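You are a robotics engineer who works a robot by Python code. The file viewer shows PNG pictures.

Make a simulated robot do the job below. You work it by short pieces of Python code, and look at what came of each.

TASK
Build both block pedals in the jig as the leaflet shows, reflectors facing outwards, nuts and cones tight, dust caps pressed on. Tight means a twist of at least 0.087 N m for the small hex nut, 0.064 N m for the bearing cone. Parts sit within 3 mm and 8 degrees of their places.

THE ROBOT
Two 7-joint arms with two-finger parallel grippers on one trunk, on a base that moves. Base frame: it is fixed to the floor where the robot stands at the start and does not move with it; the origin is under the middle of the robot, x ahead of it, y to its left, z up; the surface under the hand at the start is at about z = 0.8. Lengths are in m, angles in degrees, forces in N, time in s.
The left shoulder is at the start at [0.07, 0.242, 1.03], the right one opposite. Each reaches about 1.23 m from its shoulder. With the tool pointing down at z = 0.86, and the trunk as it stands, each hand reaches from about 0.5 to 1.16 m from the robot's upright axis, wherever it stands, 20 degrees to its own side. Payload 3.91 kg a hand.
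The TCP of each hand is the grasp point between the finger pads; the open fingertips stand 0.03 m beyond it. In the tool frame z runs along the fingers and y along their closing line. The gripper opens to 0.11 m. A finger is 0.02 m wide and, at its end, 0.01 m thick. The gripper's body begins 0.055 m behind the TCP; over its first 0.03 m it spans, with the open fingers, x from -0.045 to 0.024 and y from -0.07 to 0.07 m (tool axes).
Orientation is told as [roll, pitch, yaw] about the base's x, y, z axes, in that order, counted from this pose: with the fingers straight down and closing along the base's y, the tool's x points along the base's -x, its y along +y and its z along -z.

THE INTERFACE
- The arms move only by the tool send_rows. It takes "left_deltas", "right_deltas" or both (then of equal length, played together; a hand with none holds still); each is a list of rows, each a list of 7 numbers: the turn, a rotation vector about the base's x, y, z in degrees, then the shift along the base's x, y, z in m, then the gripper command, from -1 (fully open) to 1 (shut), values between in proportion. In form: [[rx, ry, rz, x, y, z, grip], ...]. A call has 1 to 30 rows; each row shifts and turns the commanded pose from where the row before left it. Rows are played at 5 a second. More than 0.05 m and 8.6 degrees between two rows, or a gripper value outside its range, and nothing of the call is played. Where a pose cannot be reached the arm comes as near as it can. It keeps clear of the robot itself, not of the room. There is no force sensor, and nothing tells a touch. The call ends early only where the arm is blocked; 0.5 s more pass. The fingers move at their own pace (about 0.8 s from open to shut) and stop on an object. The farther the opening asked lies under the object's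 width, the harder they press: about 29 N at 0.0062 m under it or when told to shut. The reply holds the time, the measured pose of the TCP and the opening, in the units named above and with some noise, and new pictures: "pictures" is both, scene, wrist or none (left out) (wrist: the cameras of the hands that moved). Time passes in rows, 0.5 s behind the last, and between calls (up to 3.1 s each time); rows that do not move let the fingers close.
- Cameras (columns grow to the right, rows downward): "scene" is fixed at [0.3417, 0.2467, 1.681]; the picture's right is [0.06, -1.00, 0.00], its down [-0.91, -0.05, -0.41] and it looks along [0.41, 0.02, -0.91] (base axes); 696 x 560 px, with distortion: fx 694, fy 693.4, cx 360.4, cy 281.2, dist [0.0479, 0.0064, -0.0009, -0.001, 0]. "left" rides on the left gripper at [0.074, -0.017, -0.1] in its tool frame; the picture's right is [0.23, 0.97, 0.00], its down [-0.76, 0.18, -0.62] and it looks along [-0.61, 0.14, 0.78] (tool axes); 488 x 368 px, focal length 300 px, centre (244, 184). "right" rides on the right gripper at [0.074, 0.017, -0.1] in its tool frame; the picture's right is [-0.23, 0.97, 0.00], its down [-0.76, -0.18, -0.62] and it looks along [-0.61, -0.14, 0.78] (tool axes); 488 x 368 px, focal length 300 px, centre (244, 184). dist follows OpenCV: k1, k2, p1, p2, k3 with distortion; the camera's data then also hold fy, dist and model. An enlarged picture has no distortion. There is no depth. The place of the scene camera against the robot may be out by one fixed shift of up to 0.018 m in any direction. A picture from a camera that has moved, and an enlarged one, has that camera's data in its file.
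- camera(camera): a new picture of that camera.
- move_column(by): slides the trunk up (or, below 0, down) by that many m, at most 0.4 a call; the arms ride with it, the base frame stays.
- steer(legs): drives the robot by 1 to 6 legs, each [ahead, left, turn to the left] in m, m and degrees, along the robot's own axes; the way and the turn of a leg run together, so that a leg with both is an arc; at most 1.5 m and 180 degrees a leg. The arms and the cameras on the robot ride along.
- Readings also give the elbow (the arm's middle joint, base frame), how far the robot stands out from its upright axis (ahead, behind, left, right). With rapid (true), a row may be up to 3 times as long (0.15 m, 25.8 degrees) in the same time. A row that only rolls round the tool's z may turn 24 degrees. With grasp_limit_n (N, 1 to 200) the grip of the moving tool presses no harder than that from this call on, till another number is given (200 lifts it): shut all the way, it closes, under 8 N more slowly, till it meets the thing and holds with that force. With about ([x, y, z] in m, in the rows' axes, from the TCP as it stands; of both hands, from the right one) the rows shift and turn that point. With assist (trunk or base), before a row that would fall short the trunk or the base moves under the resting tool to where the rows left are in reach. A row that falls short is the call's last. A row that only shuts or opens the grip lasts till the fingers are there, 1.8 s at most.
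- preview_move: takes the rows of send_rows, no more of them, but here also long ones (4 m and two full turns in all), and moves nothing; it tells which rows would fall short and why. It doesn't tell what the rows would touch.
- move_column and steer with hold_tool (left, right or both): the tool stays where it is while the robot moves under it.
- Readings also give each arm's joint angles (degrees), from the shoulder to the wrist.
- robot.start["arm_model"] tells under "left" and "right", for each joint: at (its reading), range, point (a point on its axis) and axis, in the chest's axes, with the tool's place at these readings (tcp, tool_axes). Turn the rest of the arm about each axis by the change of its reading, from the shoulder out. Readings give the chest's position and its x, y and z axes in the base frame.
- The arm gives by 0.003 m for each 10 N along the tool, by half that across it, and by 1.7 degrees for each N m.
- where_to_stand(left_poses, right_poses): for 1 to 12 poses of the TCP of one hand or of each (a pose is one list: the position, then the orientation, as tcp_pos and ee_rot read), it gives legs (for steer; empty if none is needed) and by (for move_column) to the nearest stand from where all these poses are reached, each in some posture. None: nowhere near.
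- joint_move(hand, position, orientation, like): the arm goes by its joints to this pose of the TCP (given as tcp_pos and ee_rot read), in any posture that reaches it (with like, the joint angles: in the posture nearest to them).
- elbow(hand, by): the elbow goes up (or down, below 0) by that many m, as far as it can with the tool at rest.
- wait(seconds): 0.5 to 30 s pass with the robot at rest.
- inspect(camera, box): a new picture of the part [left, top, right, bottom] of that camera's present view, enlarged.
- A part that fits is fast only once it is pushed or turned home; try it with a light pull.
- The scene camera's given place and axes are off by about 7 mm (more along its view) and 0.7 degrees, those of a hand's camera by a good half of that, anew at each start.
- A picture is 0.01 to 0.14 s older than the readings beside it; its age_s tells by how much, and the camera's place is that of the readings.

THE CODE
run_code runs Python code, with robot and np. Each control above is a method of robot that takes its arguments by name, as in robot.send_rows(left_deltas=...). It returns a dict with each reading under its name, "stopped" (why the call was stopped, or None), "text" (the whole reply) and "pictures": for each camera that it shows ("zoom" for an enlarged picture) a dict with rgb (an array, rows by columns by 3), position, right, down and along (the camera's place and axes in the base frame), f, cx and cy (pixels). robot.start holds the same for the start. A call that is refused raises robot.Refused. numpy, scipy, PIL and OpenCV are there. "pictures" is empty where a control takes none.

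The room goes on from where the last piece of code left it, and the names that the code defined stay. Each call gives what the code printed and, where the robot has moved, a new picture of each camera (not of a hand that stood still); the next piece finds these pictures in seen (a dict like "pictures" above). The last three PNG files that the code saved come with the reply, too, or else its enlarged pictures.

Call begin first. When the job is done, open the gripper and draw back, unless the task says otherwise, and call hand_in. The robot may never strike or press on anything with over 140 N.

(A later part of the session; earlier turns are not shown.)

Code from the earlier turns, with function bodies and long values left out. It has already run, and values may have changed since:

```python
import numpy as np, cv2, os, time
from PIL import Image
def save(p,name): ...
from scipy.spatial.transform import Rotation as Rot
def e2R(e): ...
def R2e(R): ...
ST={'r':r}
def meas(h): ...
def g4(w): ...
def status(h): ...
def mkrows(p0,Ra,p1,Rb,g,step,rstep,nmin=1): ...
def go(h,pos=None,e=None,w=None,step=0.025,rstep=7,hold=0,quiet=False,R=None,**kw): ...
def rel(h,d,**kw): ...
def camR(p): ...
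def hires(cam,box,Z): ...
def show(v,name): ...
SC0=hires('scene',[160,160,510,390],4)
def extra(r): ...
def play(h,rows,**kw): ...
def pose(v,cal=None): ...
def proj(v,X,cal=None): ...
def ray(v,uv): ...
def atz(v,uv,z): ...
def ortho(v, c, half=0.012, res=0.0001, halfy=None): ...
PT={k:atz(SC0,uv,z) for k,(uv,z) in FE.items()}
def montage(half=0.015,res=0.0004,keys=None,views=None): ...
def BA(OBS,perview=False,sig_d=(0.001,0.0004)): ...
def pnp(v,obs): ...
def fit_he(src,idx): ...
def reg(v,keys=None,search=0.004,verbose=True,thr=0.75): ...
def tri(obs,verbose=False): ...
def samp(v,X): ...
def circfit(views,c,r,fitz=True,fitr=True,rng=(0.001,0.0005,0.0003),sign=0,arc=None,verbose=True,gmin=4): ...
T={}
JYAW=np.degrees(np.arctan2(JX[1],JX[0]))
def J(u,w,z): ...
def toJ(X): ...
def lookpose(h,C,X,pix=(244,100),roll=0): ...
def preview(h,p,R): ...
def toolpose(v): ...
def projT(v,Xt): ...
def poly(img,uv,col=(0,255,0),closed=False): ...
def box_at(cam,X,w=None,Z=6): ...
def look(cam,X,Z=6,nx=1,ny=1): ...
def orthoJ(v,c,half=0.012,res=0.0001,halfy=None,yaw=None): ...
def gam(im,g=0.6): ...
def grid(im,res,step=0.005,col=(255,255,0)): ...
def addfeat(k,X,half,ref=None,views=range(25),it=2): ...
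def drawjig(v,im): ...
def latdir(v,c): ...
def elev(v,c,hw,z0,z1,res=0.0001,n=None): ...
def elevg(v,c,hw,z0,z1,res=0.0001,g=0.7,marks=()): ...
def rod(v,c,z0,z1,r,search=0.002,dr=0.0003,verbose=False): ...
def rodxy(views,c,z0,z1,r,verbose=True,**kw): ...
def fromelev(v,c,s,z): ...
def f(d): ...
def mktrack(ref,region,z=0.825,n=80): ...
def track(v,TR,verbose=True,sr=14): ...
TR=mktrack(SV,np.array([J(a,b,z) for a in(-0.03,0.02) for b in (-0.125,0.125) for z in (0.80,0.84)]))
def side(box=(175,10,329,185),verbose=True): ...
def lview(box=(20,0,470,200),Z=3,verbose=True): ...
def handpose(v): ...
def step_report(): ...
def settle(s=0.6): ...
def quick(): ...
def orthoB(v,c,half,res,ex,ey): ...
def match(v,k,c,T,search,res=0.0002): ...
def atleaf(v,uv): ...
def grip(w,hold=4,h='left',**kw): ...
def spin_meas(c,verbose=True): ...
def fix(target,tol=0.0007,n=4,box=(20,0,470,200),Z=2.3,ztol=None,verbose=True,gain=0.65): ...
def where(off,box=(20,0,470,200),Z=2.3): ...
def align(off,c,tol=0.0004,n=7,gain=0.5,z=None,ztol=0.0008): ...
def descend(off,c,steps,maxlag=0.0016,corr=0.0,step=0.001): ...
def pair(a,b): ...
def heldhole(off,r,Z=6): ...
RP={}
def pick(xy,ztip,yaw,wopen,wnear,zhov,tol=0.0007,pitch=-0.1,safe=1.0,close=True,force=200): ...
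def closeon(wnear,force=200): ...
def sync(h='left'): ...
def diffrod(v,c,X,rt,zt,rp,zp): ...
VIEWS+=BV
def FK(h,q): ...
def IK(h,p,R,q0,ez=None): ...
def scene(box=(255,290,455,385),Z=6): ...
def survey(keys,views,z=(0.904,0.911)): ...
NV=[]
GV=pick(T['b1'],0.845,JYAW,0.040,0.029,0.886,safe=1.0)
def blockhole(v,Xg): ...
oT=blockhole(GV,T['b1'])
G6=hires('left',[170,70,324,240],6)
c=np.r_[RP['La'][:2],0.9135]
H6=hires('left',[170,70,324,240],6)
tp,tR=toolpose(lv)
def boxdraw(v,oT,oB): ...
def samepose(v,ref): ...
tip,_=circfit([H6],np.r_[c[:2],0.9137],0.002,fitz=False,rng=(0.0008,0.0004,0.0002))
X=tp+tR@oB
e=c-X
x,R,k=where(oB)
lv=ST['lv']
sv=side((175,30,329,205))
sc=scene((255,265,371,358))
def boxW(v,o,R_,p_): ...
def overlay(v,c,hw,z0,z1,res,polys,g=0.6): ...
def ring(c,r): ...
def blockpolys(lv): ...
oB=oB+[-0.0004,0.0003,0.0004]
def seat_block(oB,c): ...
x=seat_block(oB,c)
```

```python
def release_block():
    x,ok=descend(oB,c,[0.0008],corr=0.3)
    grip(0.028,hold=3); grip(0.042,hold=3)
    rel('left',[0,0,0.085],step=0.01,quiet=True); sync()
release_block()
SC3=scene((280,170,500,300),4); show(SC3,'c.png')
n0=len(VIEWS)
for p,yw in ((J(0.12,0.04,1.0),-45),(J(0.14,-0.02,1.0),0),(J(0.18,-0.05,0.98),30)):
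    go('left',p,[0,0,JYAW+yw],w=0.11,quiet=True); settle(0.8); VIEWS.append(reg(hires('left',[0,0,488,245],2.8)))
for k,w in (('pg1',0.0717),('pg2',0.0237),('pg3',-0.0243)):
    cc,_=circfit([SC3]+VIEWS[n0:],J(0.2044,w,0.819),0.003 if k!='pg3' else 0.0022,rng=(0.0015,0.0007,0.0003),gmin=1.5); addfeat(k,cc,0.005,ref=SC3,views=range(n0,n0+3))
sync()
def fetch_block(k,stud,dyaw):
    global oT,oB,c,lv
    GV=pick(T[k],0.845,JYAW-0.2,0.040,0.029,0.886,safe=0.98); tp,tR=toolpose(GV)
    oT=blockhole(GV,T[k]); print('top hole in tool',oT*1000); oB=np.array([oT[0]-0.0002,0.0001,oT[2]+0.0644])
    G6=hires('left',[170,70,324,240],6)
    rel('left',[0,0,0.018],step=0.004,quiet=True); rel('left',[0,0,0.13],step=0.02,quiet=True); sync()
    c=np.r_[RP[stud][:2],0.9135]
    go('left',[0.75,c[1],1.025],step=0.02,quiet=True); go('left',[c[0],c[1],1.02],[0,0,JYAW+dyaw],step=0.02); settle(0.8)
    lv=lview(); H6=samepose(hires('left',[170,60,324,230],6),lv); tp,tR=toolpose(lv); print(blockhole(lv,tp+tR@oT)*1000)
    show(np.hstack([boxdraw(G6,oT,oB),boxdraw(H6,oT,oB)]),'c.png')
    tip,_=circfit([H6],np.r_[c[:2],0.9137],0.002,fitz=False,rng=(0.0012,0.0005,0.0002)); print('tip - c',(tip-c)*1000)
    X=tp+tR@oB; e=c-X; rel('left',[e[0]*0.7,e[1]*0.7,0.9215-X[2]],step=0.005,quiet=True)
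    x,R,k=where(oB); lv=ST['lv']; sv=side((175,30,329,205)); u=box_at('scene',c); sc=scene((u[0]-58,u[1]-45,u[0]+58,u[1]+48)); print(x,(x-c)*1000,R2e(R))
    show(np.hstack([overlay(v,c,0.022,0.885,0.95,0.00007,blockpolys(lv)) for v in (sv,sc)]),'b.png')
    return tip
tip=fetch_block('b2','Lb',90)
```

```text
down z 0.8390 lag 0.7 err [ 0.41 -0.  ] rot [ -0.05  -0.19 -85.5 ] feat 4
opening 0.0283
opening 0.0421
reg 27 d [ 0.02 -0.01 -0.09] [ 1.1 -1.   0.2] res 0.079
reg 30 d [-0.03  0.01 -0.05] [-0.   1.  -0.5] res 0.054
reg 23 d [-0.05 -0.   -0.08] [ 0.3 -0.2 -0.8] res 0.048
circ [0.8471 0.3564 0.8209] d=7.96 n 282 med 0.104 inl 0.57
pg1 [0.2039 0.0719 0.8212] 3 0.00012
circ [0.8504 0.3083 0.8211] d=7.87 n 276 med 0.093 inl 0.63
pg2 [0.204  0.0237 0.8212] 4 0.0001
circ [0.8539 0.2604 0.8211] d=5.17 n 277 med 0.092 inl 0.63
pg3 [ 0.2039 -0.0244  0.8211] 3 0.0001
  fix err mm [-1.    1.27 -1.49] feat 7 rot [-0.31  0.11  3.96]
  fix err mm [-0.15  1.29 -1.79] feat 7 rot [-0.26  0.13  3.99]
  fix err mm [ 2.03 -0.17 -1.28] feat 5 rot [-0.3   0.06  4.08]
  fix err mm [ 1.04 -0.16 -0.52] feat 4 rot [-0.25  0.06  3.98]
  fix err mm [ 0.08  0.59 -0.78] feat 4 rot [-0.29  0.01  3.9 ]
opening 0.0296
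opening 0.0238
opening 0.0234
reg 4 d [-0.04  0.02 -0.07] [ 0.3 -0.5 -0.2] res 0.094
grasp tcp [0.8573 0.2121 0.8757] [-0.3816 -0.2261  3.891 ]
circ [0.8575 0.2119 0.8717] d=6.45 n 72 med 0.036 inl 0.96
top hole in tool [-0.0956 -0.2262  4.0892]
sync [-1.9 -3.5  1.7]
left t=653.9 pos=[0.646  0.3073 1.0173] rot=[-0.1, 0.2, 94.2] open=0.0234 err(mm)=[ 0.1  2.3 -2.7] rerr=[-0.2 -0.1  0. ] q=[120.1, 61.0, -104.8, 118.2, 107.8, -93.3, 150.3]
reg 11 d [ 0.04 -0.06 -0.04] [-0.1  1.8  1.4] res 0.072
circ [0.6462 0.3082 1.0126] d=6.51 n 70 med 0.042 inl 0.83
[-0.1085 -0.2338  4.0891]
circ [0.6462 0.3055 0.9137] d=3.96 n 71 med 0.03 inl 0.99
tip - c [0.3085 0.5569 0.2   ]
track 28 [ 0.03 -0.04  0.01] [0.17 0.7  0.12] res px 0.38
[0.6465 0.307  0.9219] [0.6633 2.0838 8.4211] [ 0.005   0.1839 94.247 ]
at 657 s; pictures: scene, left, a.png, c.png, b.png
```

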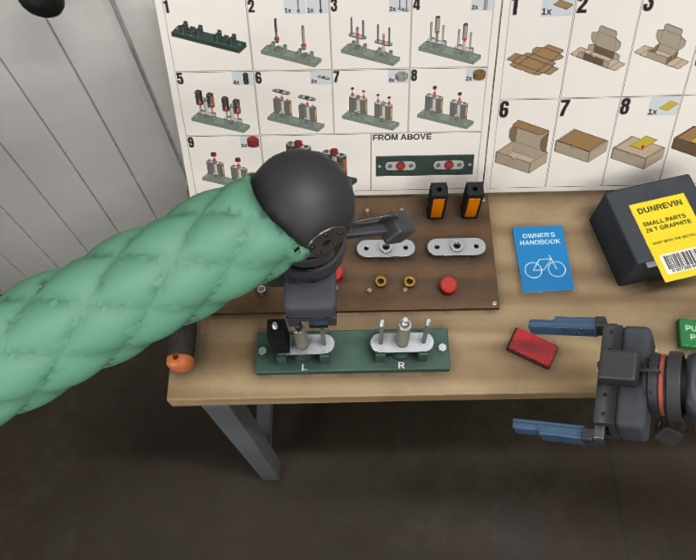

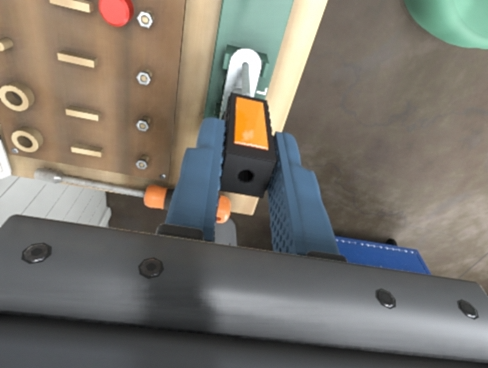

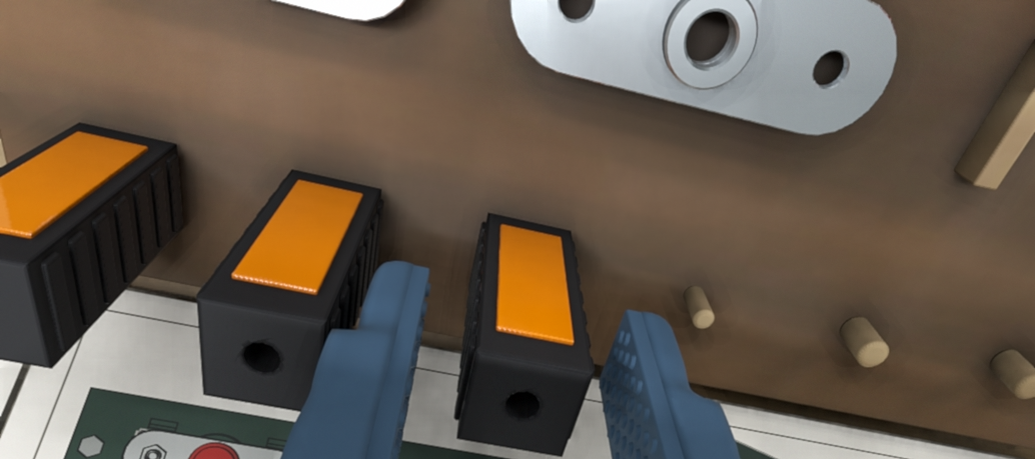

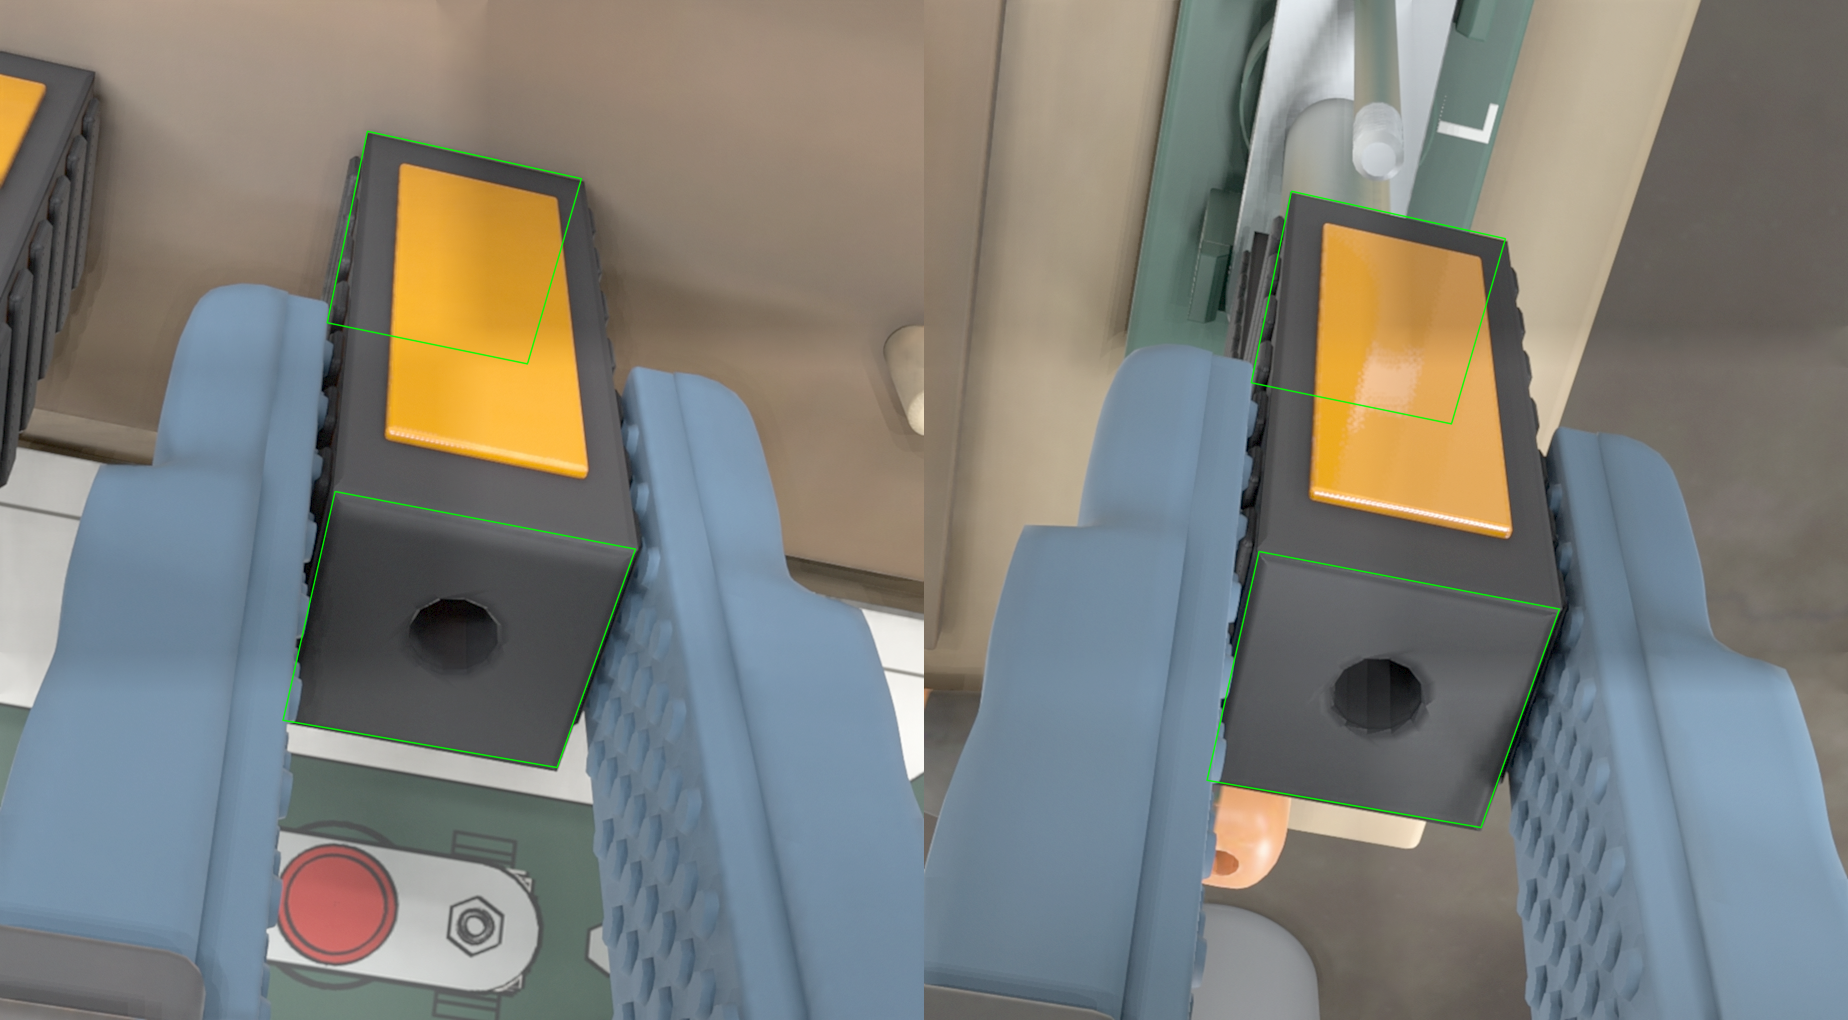

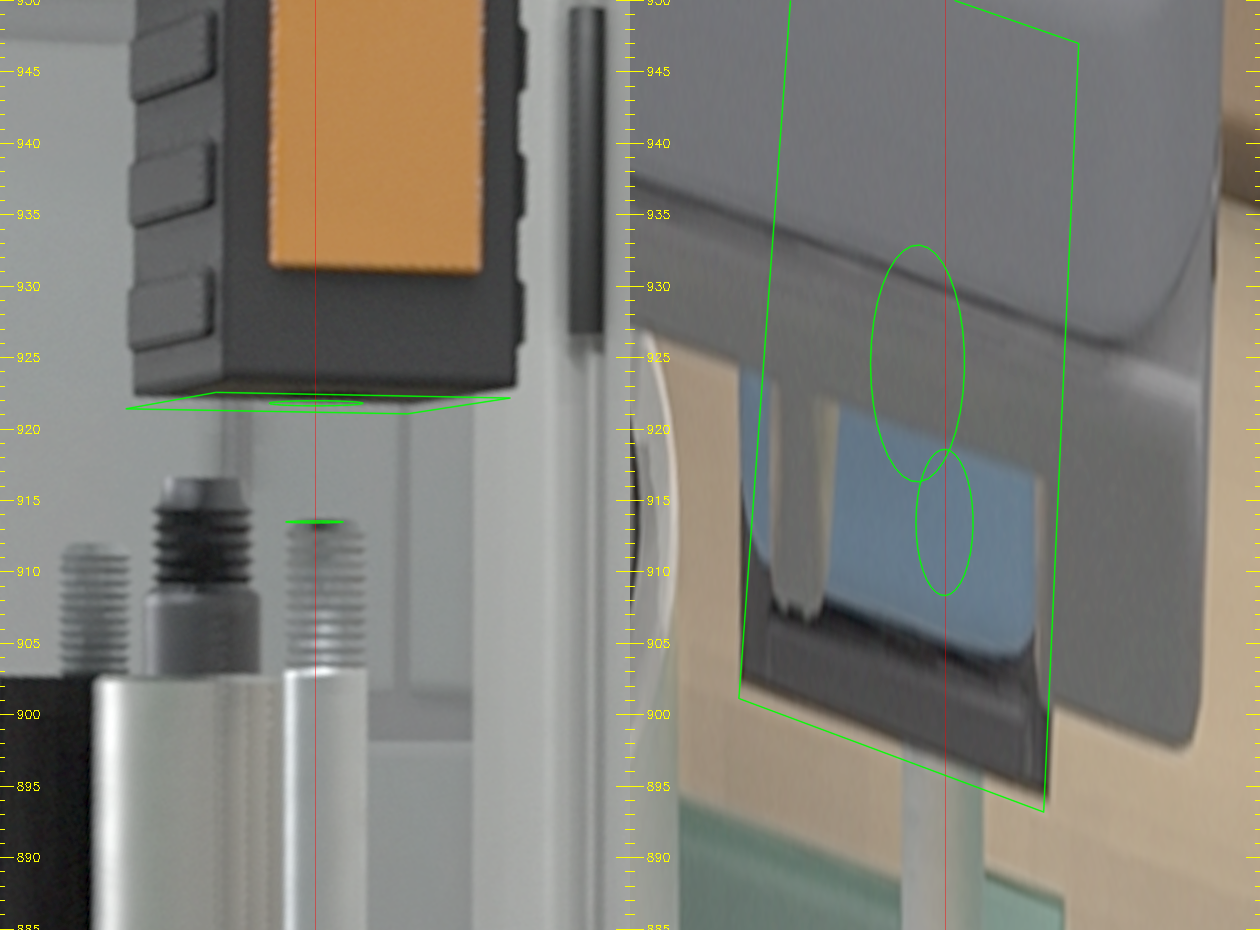

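```python
c=np.r_[tip[0],tip[1]-0.0001,0.9135]; oB[2]-=0.0008
x=seat_block(oB,c)
Image.open('b.png').save('d.png')
assert x[2]<0.8402
release_block()
tip=fetch_block('b3','Ra',-90)
Image.open('d.png').save('a.png')
```

```text
align err [-0.04 -0.88  0.  ] z 0.9166 rot [-0.02  0.22 94.22] feat 9
  align err [-0.21 -0.79  0.  ] z 0.9168 rot [-0.01  0.21 94.24] feat 9
  align err [-0.47 -0.09  0.  ] z 0.9171 rot [-0.    0.21 94.25] feat 9
  align err [0.36 0.1  0.  ] z 0.9173 rot [ 0.01  0.19 94.24] feat 9
  down z 0.9139 lag 0.4 err [-0.08  0.27] rot [-0.    0.22 94.22] feat 10
  down z 0.9107 lag -0.7 err [0.6  0.47] rot [-0.04  0.13 94.26] feat 8
  down z 0.9084 lag -1.1 err [0.23 0.59] rot [ 0.03  0.19 94.25] feat 9
  down z 0.9048 lag -1.6 err [-0.13  0.2 ] rot [ 0.01  0.21 94.24] feat 9
  down z 0.9016 lag -0.8 err [0.37 0.57] rot [-0.02  0.19 94.25] feat 9
  down z 0.8917 lag -0.0 err [0.13 0.15] rot [ 0.01  0.26 94.26] feat 8
  down z 0.8762 lag -1.5 err [ 0.21 -0.07] rot [-0.04  0.14 94.26] feat 7
  down z 0.8600 lag -1.7 err [-0.29  1.02] rot [ 0.    0.15 94.24] feat 5
  down z 0.8454 lag -0.3 err [ 0.95 -0.1 ] rot [-0.02  0.24 94.21] feat 3
  down z 0.8414 lag -0.6 err [-0.22  0.33] rot [-0.05  0.21 94.3 ] feat 3
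  down z 0.8391 lag -0.9 err [-0.32 -0.16] rot [-0.04  0.29 94.25] feat 3
  down z 0.8389 lag 0.9 err [0.07 0.37] rot [-0.09  0.04 94.28] feat 3
track 32 [ 0.04 -0.03  0.01] [0.03 0.51 0.08] res px 0.33
  down z 0.8389 lag 0.8 err [0.03 0.42] rot [-0.08  0.03 94.29] feat 3
opening 0.0285
opening 0.0422
sync [ 0.6  2.2 -4.3]
  fix err mm [-2.15  2.4  -2.69] feat 4 rot [-0.1  -0.08  3.99]
  fix err mm [-1.36  0.36 -0.93] feat 4 rot [-0.05 -0.    4.02]
  fix err mm [-0.32  0.44 -1.67] feat 2 rot [-0.02 -0.11  3.95]
  fix err mm [-0.31 -0.3  -0.7 ] feat 2 rot [-0.07 -0.11  3.95]
opening 0.0286
opening 0.0237
opening 0.0233
reg 2 d [-0.01 -0.01 -0.07] [ 0.8 -1.   0.4] res 0.053
grasp tcp [0.8616 0.1643 0.8759] [0.0531 0.1379 3.9403]
circ [0.8611 0.164  0.8717] d=6.45 n 70 med 0.037 inl 0.88
top hole in tool [ 0.4443 -0.2322  4.1577]
left t=715.0 pos=[0.6535 0.2334 1.0221] rot=[-0.1, -0.2, -85.8] open=0.0233 err(mm)=[ 2.3 -0.6  2.1] rerr=[-0.2  0.1  0. ] q=[108.2, 54.6, -90.2, 117.7, 106.0, -97.6, -21.6]
reg 12 d [ 0.04 -0.01  0.06] [ 0.5 -1.6 -0.8] res 0.065
circ [0.6522 0.2324 1.0181] d=6.42 n 72 med 0.03 inl 1.00
[ 0.4945 -0.2397  4.1576]
circ [0.6512 0.2337 0.9137] d=4.02 n 72 med 0.029 inl 1.00
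tip - c [-0.037  -0.2134  0.2   ]
track 27 [ 0.04 -0.03 -0.  ] [0.06 0.3  0.21] res px 0.3
[0.6509 0.2339 0.9218] [-0.3404 -0.0148  8.283 ] [ -0.0549  -0.1087 -85.6019]
at 718 s; pictures: scene, left, c.png, b.png, a.png
```

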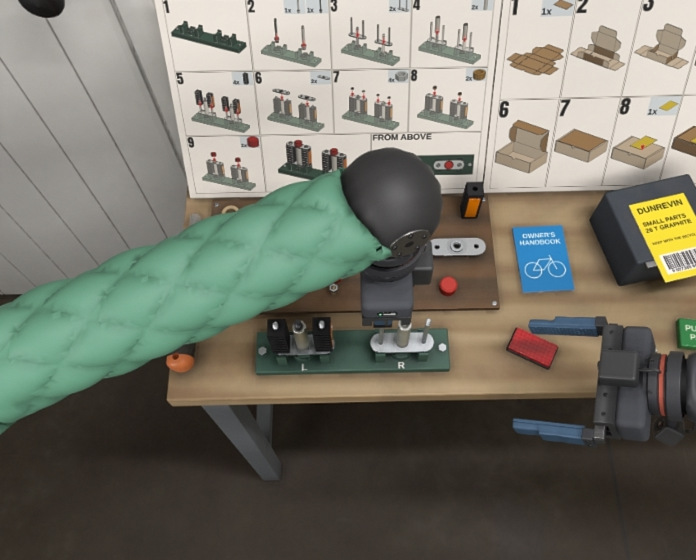

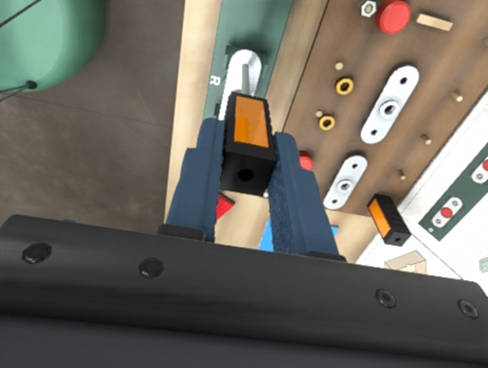

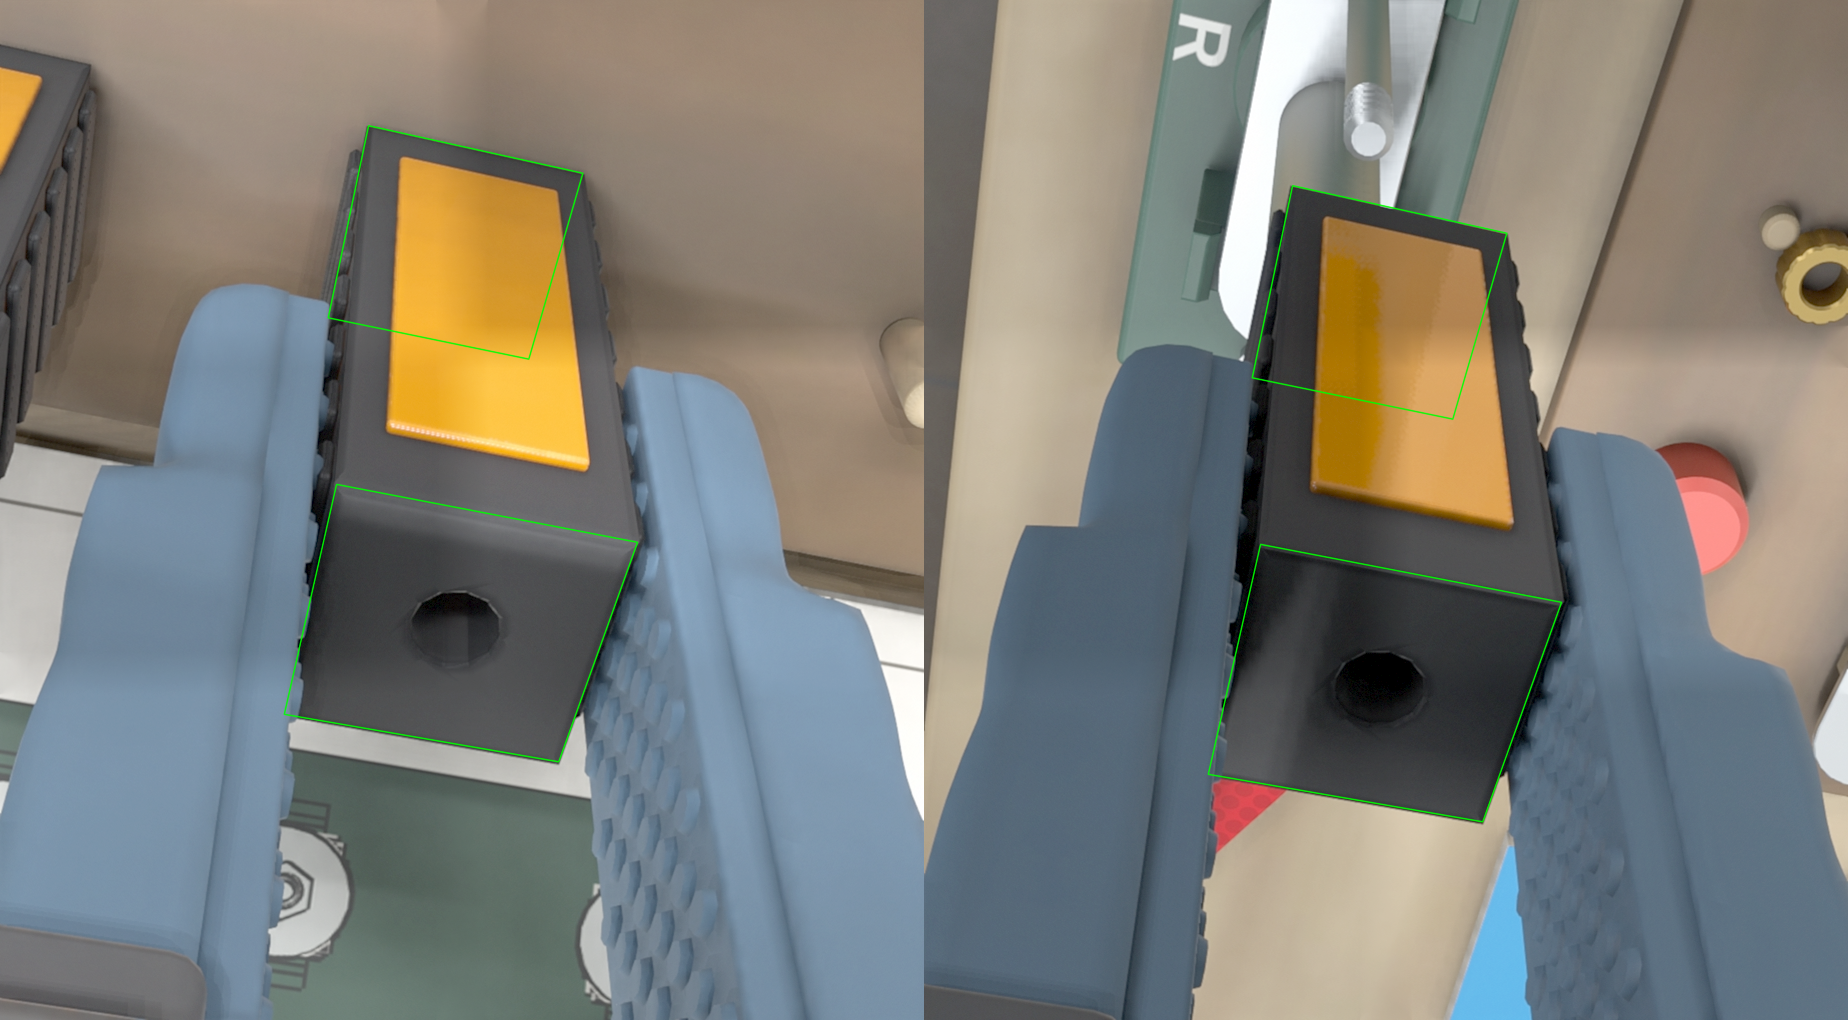

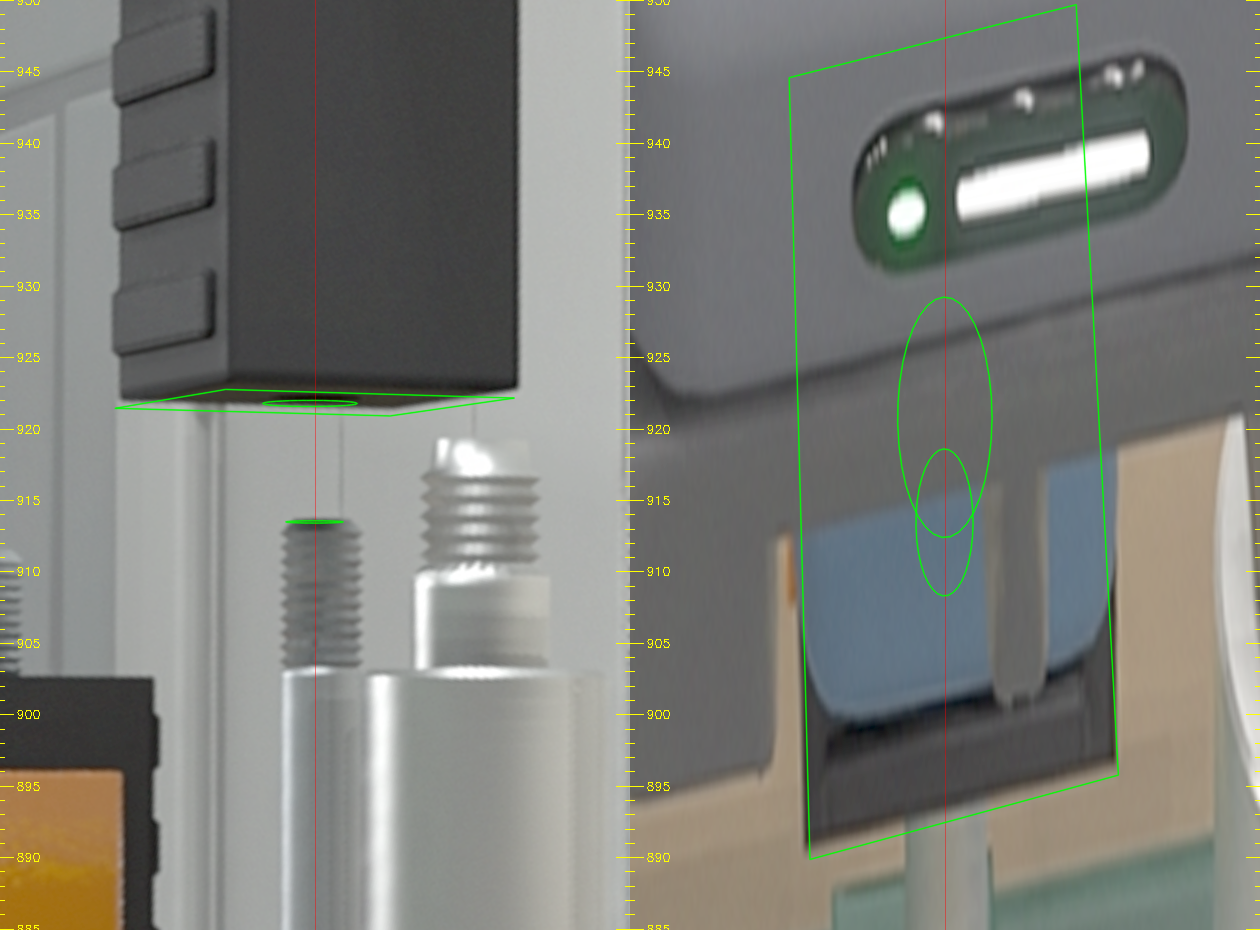

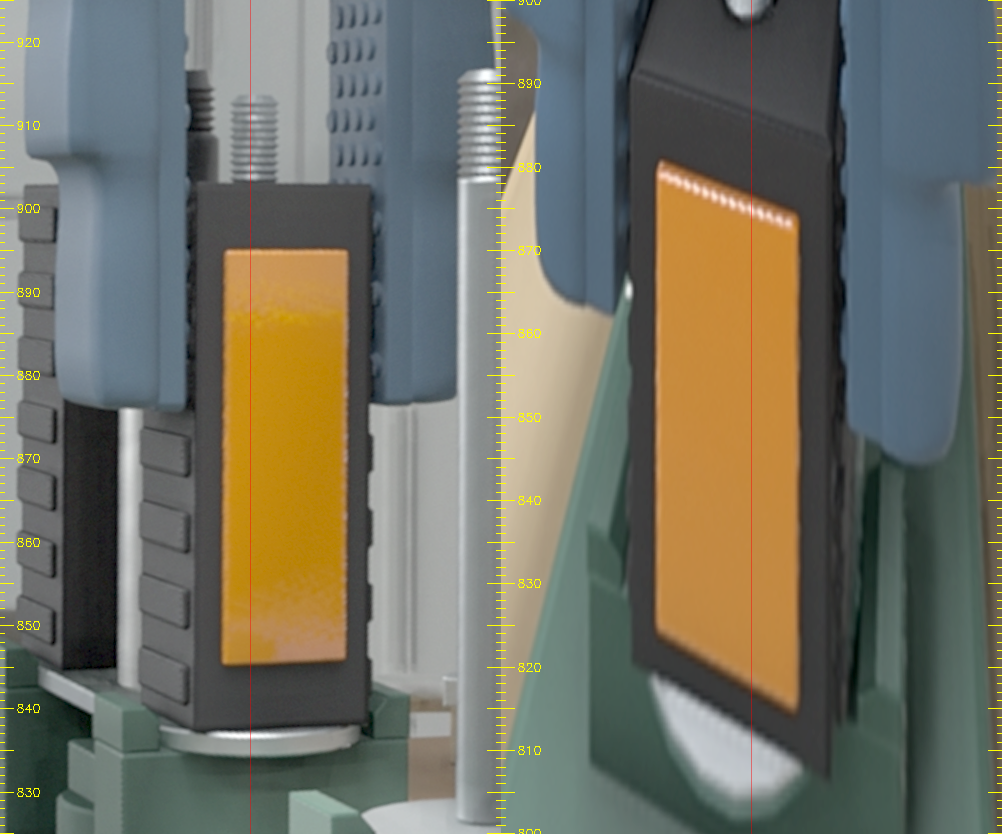

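```python
c=np.r_[tip[0]+0.0001,tip[1],0.9135]; oB[2]-=0.0006; oB[0]+=0.0001
x=seat_block(oB,c)
Image.open('b.png').save('d.png')
assert x[2]<0.8402
release_block()
tip=fetch_block('b4','Rb',90)
Image.open('d.png').save('a.png')
```

```text
align err [0.67 0.21 0.  ] z 0.9159 rot [ -0.1   -0.15 -85.6 ] feat 11
  align err [-0.45  0.46  0.  ] z 0.9152 rot [ -0.11  -0.15 -85.62] feat 11
  align err [-0.71 -0.1   0.  ] z 0.9159 rot [ -0.12  -0.17 -85.62] feat 11
  align err [ 0.23 -0.72  0.  ] z 0.9162 rot [ -0.1   -0.15 -85.6 ] feat 11
  align err [-0.13 -0.17  0.  ] z 0.9158 rot [ -0.15  -0.17 -85.63] feat 11
  down z 0.9126 lag -0.9 err [0.47 0.83] rot [ -0.11  -0.13 -85.62] feat 10
  down z 0.9116 lag 0.1 err [ 0.22 -0.29] rot [ -0.14  -0.14 -85.62] feat 10
  down z 0.9099 lag 0.4 err [ 0.   -0.34] rot [ -0.13  -0.13 -85.62] feat 10
  down z 0.9069 lag 0.4 err [-0.24 -0.82] rot [ -0.13  -0.17 -85.64] feat 10
  down z 0.9017 lag -0.8 err [-0.57  0.43] rot [ -0.09  -0.11 -85.63] feat 10
  down z 0.8911 lag -0.6 err [0.7  0.91] rot [ -0.12  -0.12 -85.61] feat 9
  down z 0.8770 lag -0.7 err [-0.67 -0.05] rot [ -0.14  -0.11 -85.6 ] feat 9
  down z 0.8599 lag -1.8 err [0.95 0.44] rot [ -0.11  -0.19 -85.61] feat 8
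  down z 0.8438 lag -1.9 err [-0.16 -0.49] rot [ -0.12  -0.12 -85.6 ] feat 7
  down z 0.8430 lag 1.0 err [-0.25 -0.16] rot [ -0.07  -0.14 -85.6 ] feat 7
  down z 0.8400 lag -0.0 err [ 0.66 -0.31] rot [ -0.06  -0.16 -85.62] feat 7
  down z 0.8392 lag 1.2 err [-0.17  0.35] rot [ -0.16  -0.06 -85.61] feat 7
track 28 [ 0.05 -0.07 -0.  ] [-0.01  0.36  0.03] res px 0.36
  down z 0.8391 lag 0.8 err [-0.21  0.41] rot [ -0.13  -0.07 -85.6 ] feat 7
opening 0.0281
opening 0.0423
  fix err mm [-3.67  2.41 -3.94] feat 2 rot [-0.07  0.16  3.97]
  fix err mm [-1.57  0.04 -0.63] feat 2 rot [-0.04  0.14  3.95]
  fix err mm [ 0.19  0.11 -0.61] feat 3 rot [-0.06  0.23  3.94]
  fix err mm [-0.66 -0.12 -2.54] feat 3 rot [-0.02  0.21  4.07]
  fix err mm [ 0.1   0.06 -0.48] feat 2 rot [0.06 0.26 4.15]
opening 0.0292
opening 0.0236
opening 0.0235
reg 2 d [-0.01 -0.01 -0.02] [ 1.4  0.3 -0.4] res 0.013
grasp tcp [0.8641 0.1166 0.8756] [0.0752 0.0636 4.1275]
circ [0.8645 0.1164 0.8718] d=6.43 n 71 med 0.039 inl 0.92
top hole in tool [-0.3921 -0.2334  3.7744]
sync [ 4.1 -5.3  1. ]
left t=779.3 pos=[0.6516 0.183  1.0192] rot=[0.2, 0.1, 94.4] open=0.0235 err(mm)=[-3.6  3.  -0.8] rerr=[-0.1  0.2  0.2] q=[120.2, 48.7, -104.8, 117.6, 110.8, -88.3, 160.5]
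reg 16 d [-0.03 -0.06 -0.06] [-1.7  0.6 -0.4] res 0.077
circ [0.6502 0.1853 1.0145] d=6.45 n 70 med 0.028 inl 0.92
[-0.3898 -0.2507  3.7744]
circ [0.6552 0.1805 0.9137] d=3.97 n 71 med 0.026 inl 1.00
tip - c [-0.0534  0.4715  0.2   ]
track 23 [ 0.06 -0.04 -0.01] [-0.1  -0.38  0.3 ] res px 0.31
[0.6559 0.1817 0.9224] [0.6978 1.7008 8.8828] [-0.0324  0.1181 94.3058]
at 783 s; pictures: scene, left, c.png, b.png, a.png
```

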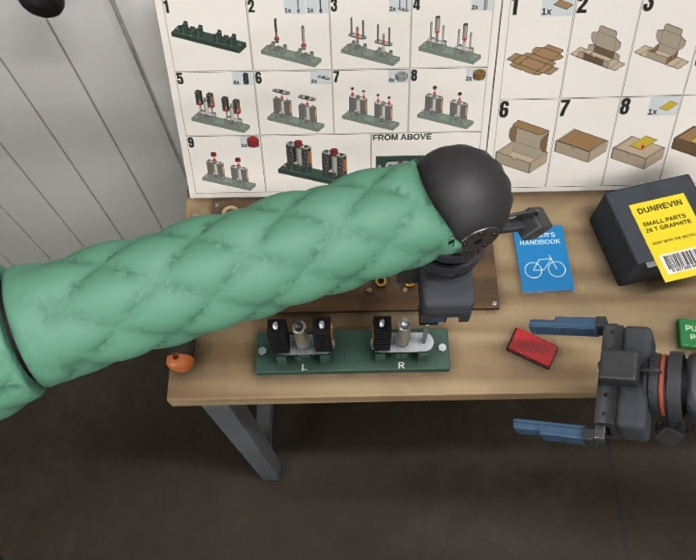

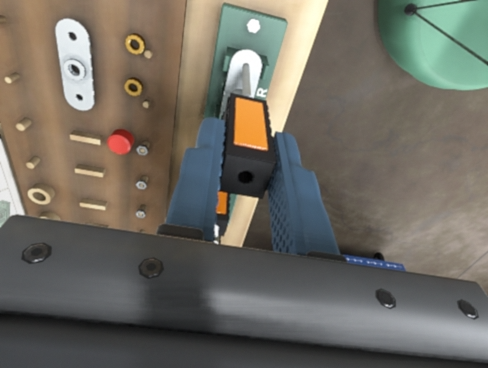

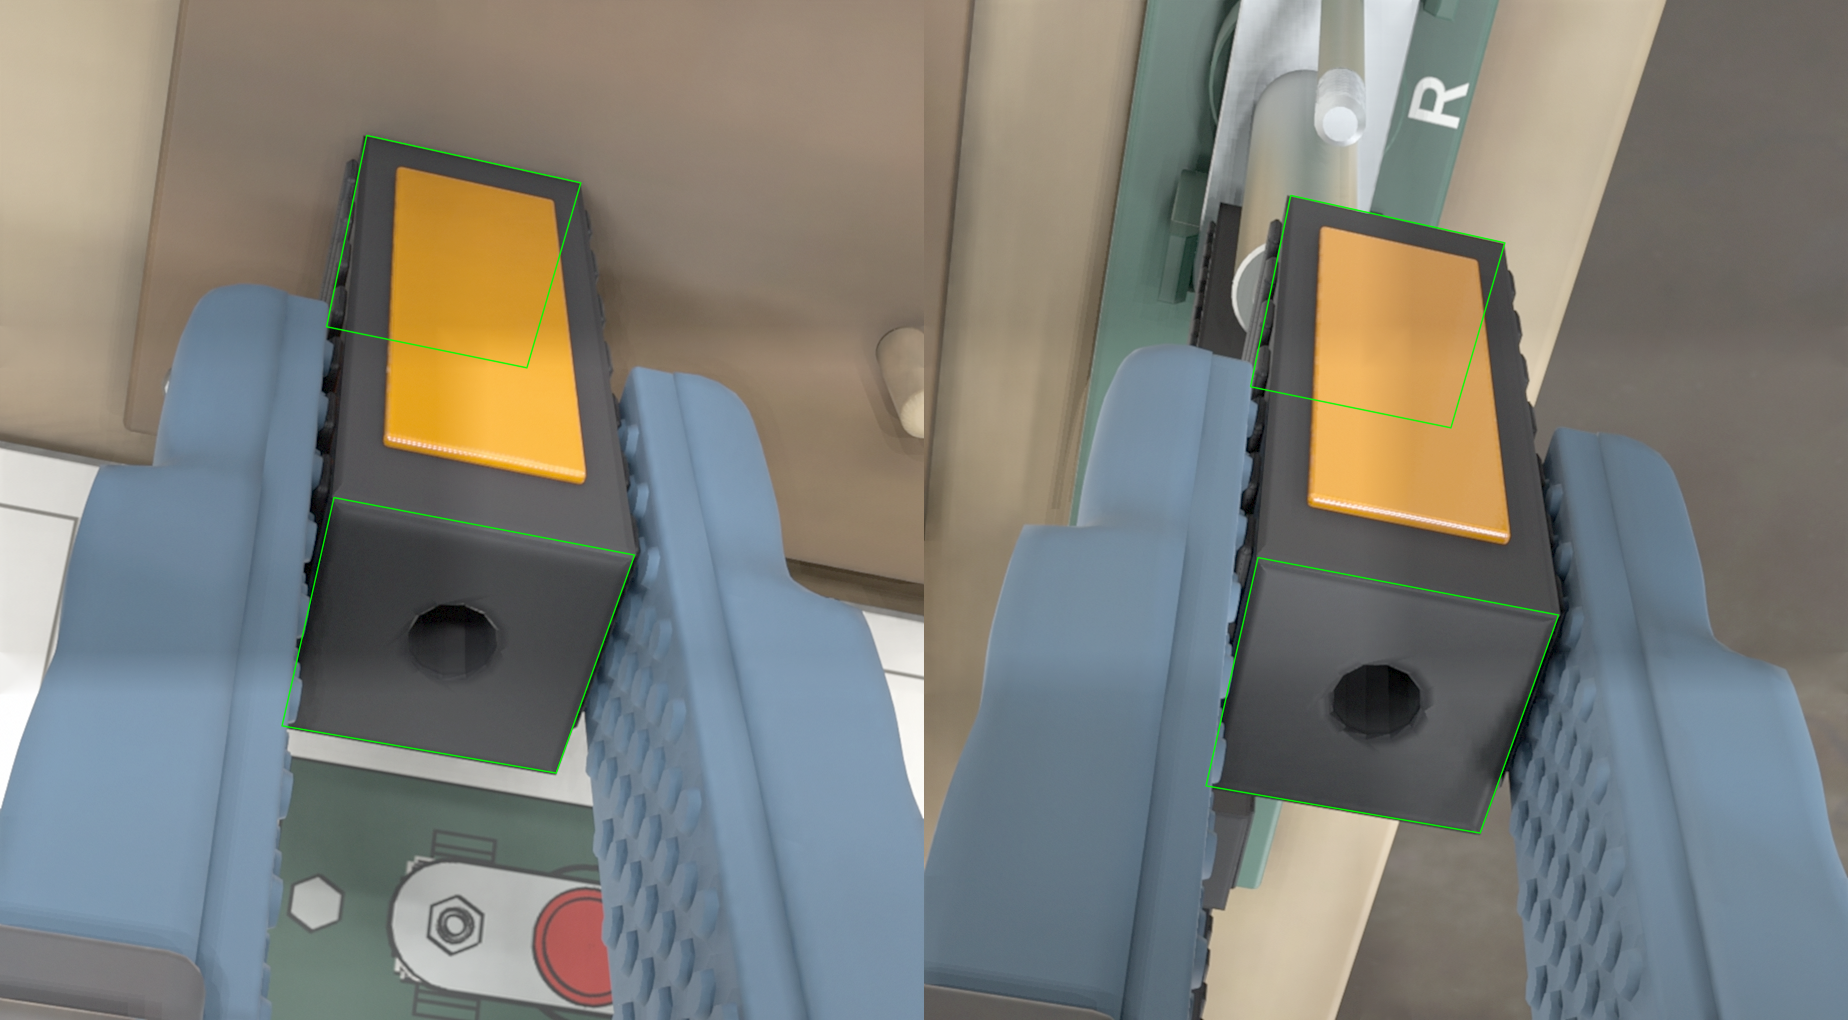

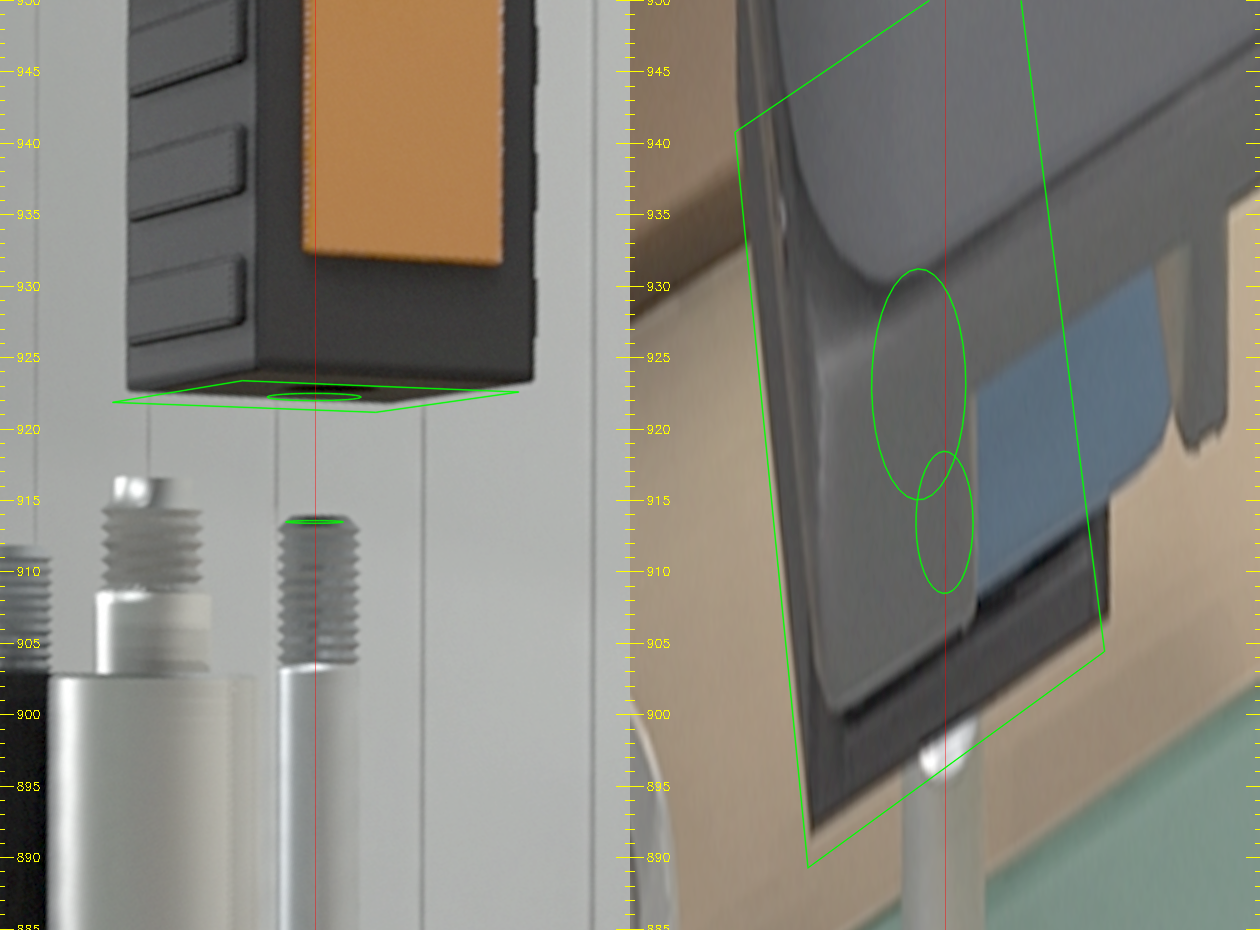

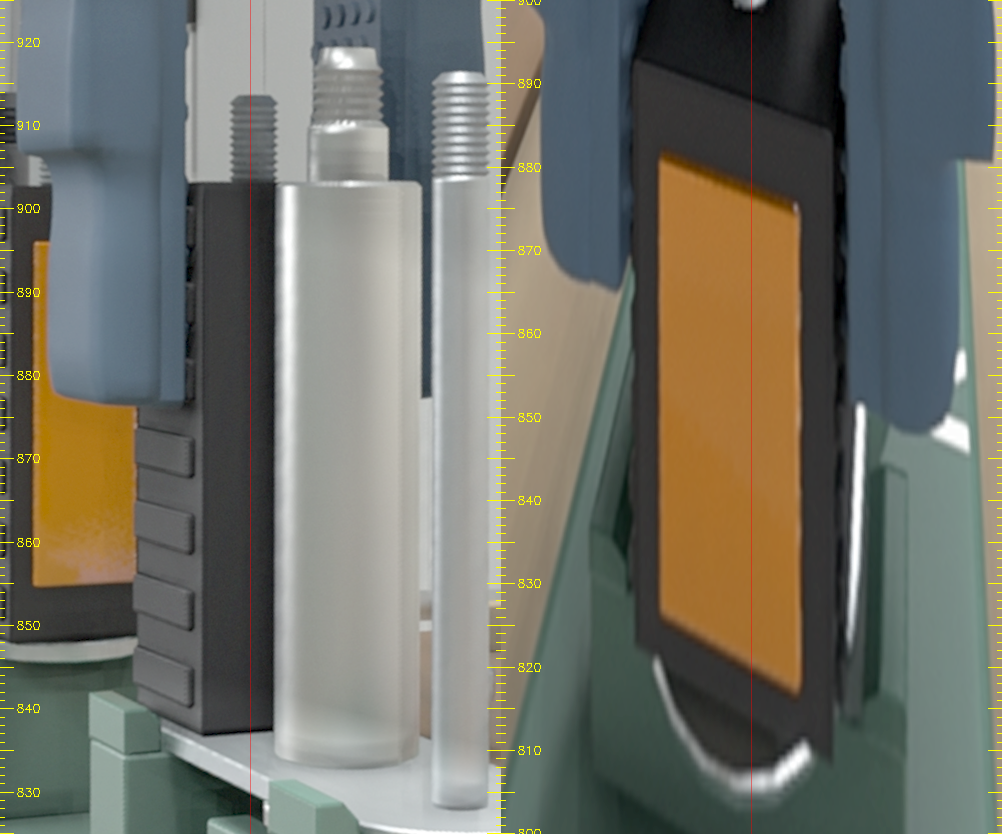

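```python
c=np.r_[tip[0]-0.0004,tip[1],0.9135]; oB[2]-=0.0006
x=seat_block(oB,c)
assert x[2]<0.8402
release_block()
go('left',J(0.14,-0.03,1.0),[0,0,JYAW],w=0.11,quiet=True); settle(0.8)
TV=[reg(hires('left',[0,0,488,245],2.8))]; VIEWS+=TV
sc=scene((255,225,500,385),5); show(sc,'a.png')
sv=track(hires('right',[0,0,330,185],4),TR); 
show(np.hstack([elevg(sv,PT['t1a']/2+PT['t1b']/2,0.045,0.80,0.835,0.0001),elevg(sv,PT['t2a']/2+PT['t2b']/2,0.045,0.80,0.835,0.0001)]),'c.png')
```

```text
align err [0.11 0.4  0.  ] z 0.9161 rot [ 0.03  0.1  94.32] feat 12
  down z 0.9142 lag 0.7 err [-0.27  0.6 ] rot [ 0.05  0.1  94.31] feat 12
  down z 0.9119 lag 0.4 err [0.06 0.7 ] rot [ 0.09  0.08 94.33] feat 11
  down z 0.9104 lag 0.9 err [-0.01 -0.84] rot [ 0.05  0.15 94.33] feat 11
  down z 0.9068 lag 0.3 err [-0.3  -0.77] rot [ 0.09  0.12 94.34] feat 10
  down z 0.9022 lag -0.3 err [ 0.85 -0.94] rot [ 0.05  0.09 94.34] feat 10
  down z 0.8924 lag 0.1 err [-0.88  0.07] rot [ 0.05  0.1  94.33] feat 10
  down z 0.8775 lag -0.8 err [-1.13  0.15] rot [ 0.12  0.1  94.37] feat 9
  down z 0.8614 lag -0.9 err [-0.65 -0.28] rot [ 0.11  0.15 94.36] feat 9
  down z 0.8448 lag -1.4 err [-0.27  0.69] rot [ 0.14  0.04 94.36] feat 7
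  down z 0.8426 lag 0.6 err [-0.25  0.64] rot [ 0.08  0.07 94.34] feat 7
  down z 0.8406 lag 0.6 err [-0.21  0.04] rot [ 0.08  0.11 94.18] feat 7
  down z 0.8396 lag 1.6 err [-0.26  0.05] rot [ 0.01 -0.01 94.12] feat 7
track 25 [ 0.06 -0.03 -0.02] [-0.16 -0.54  0.26] res px 0.44
  down z 0.8396 lag 0.8 err [0.08 0.07] rot [-0.13  0.12 94.27] feat 6
opening 0.0285
opening 0.0422
sync [-1.2  2.3 -4.4]
reg 31 d [ 0.03 -0.1  -0.08] [-0.2  0.1 -0.5] res 0.055
track 44 [0.04 0.01 0.  ] [0.16 0.13 0.29] res px 0.3
at 819 s; pictures: scene, left, b.png, a.png, c.png
```

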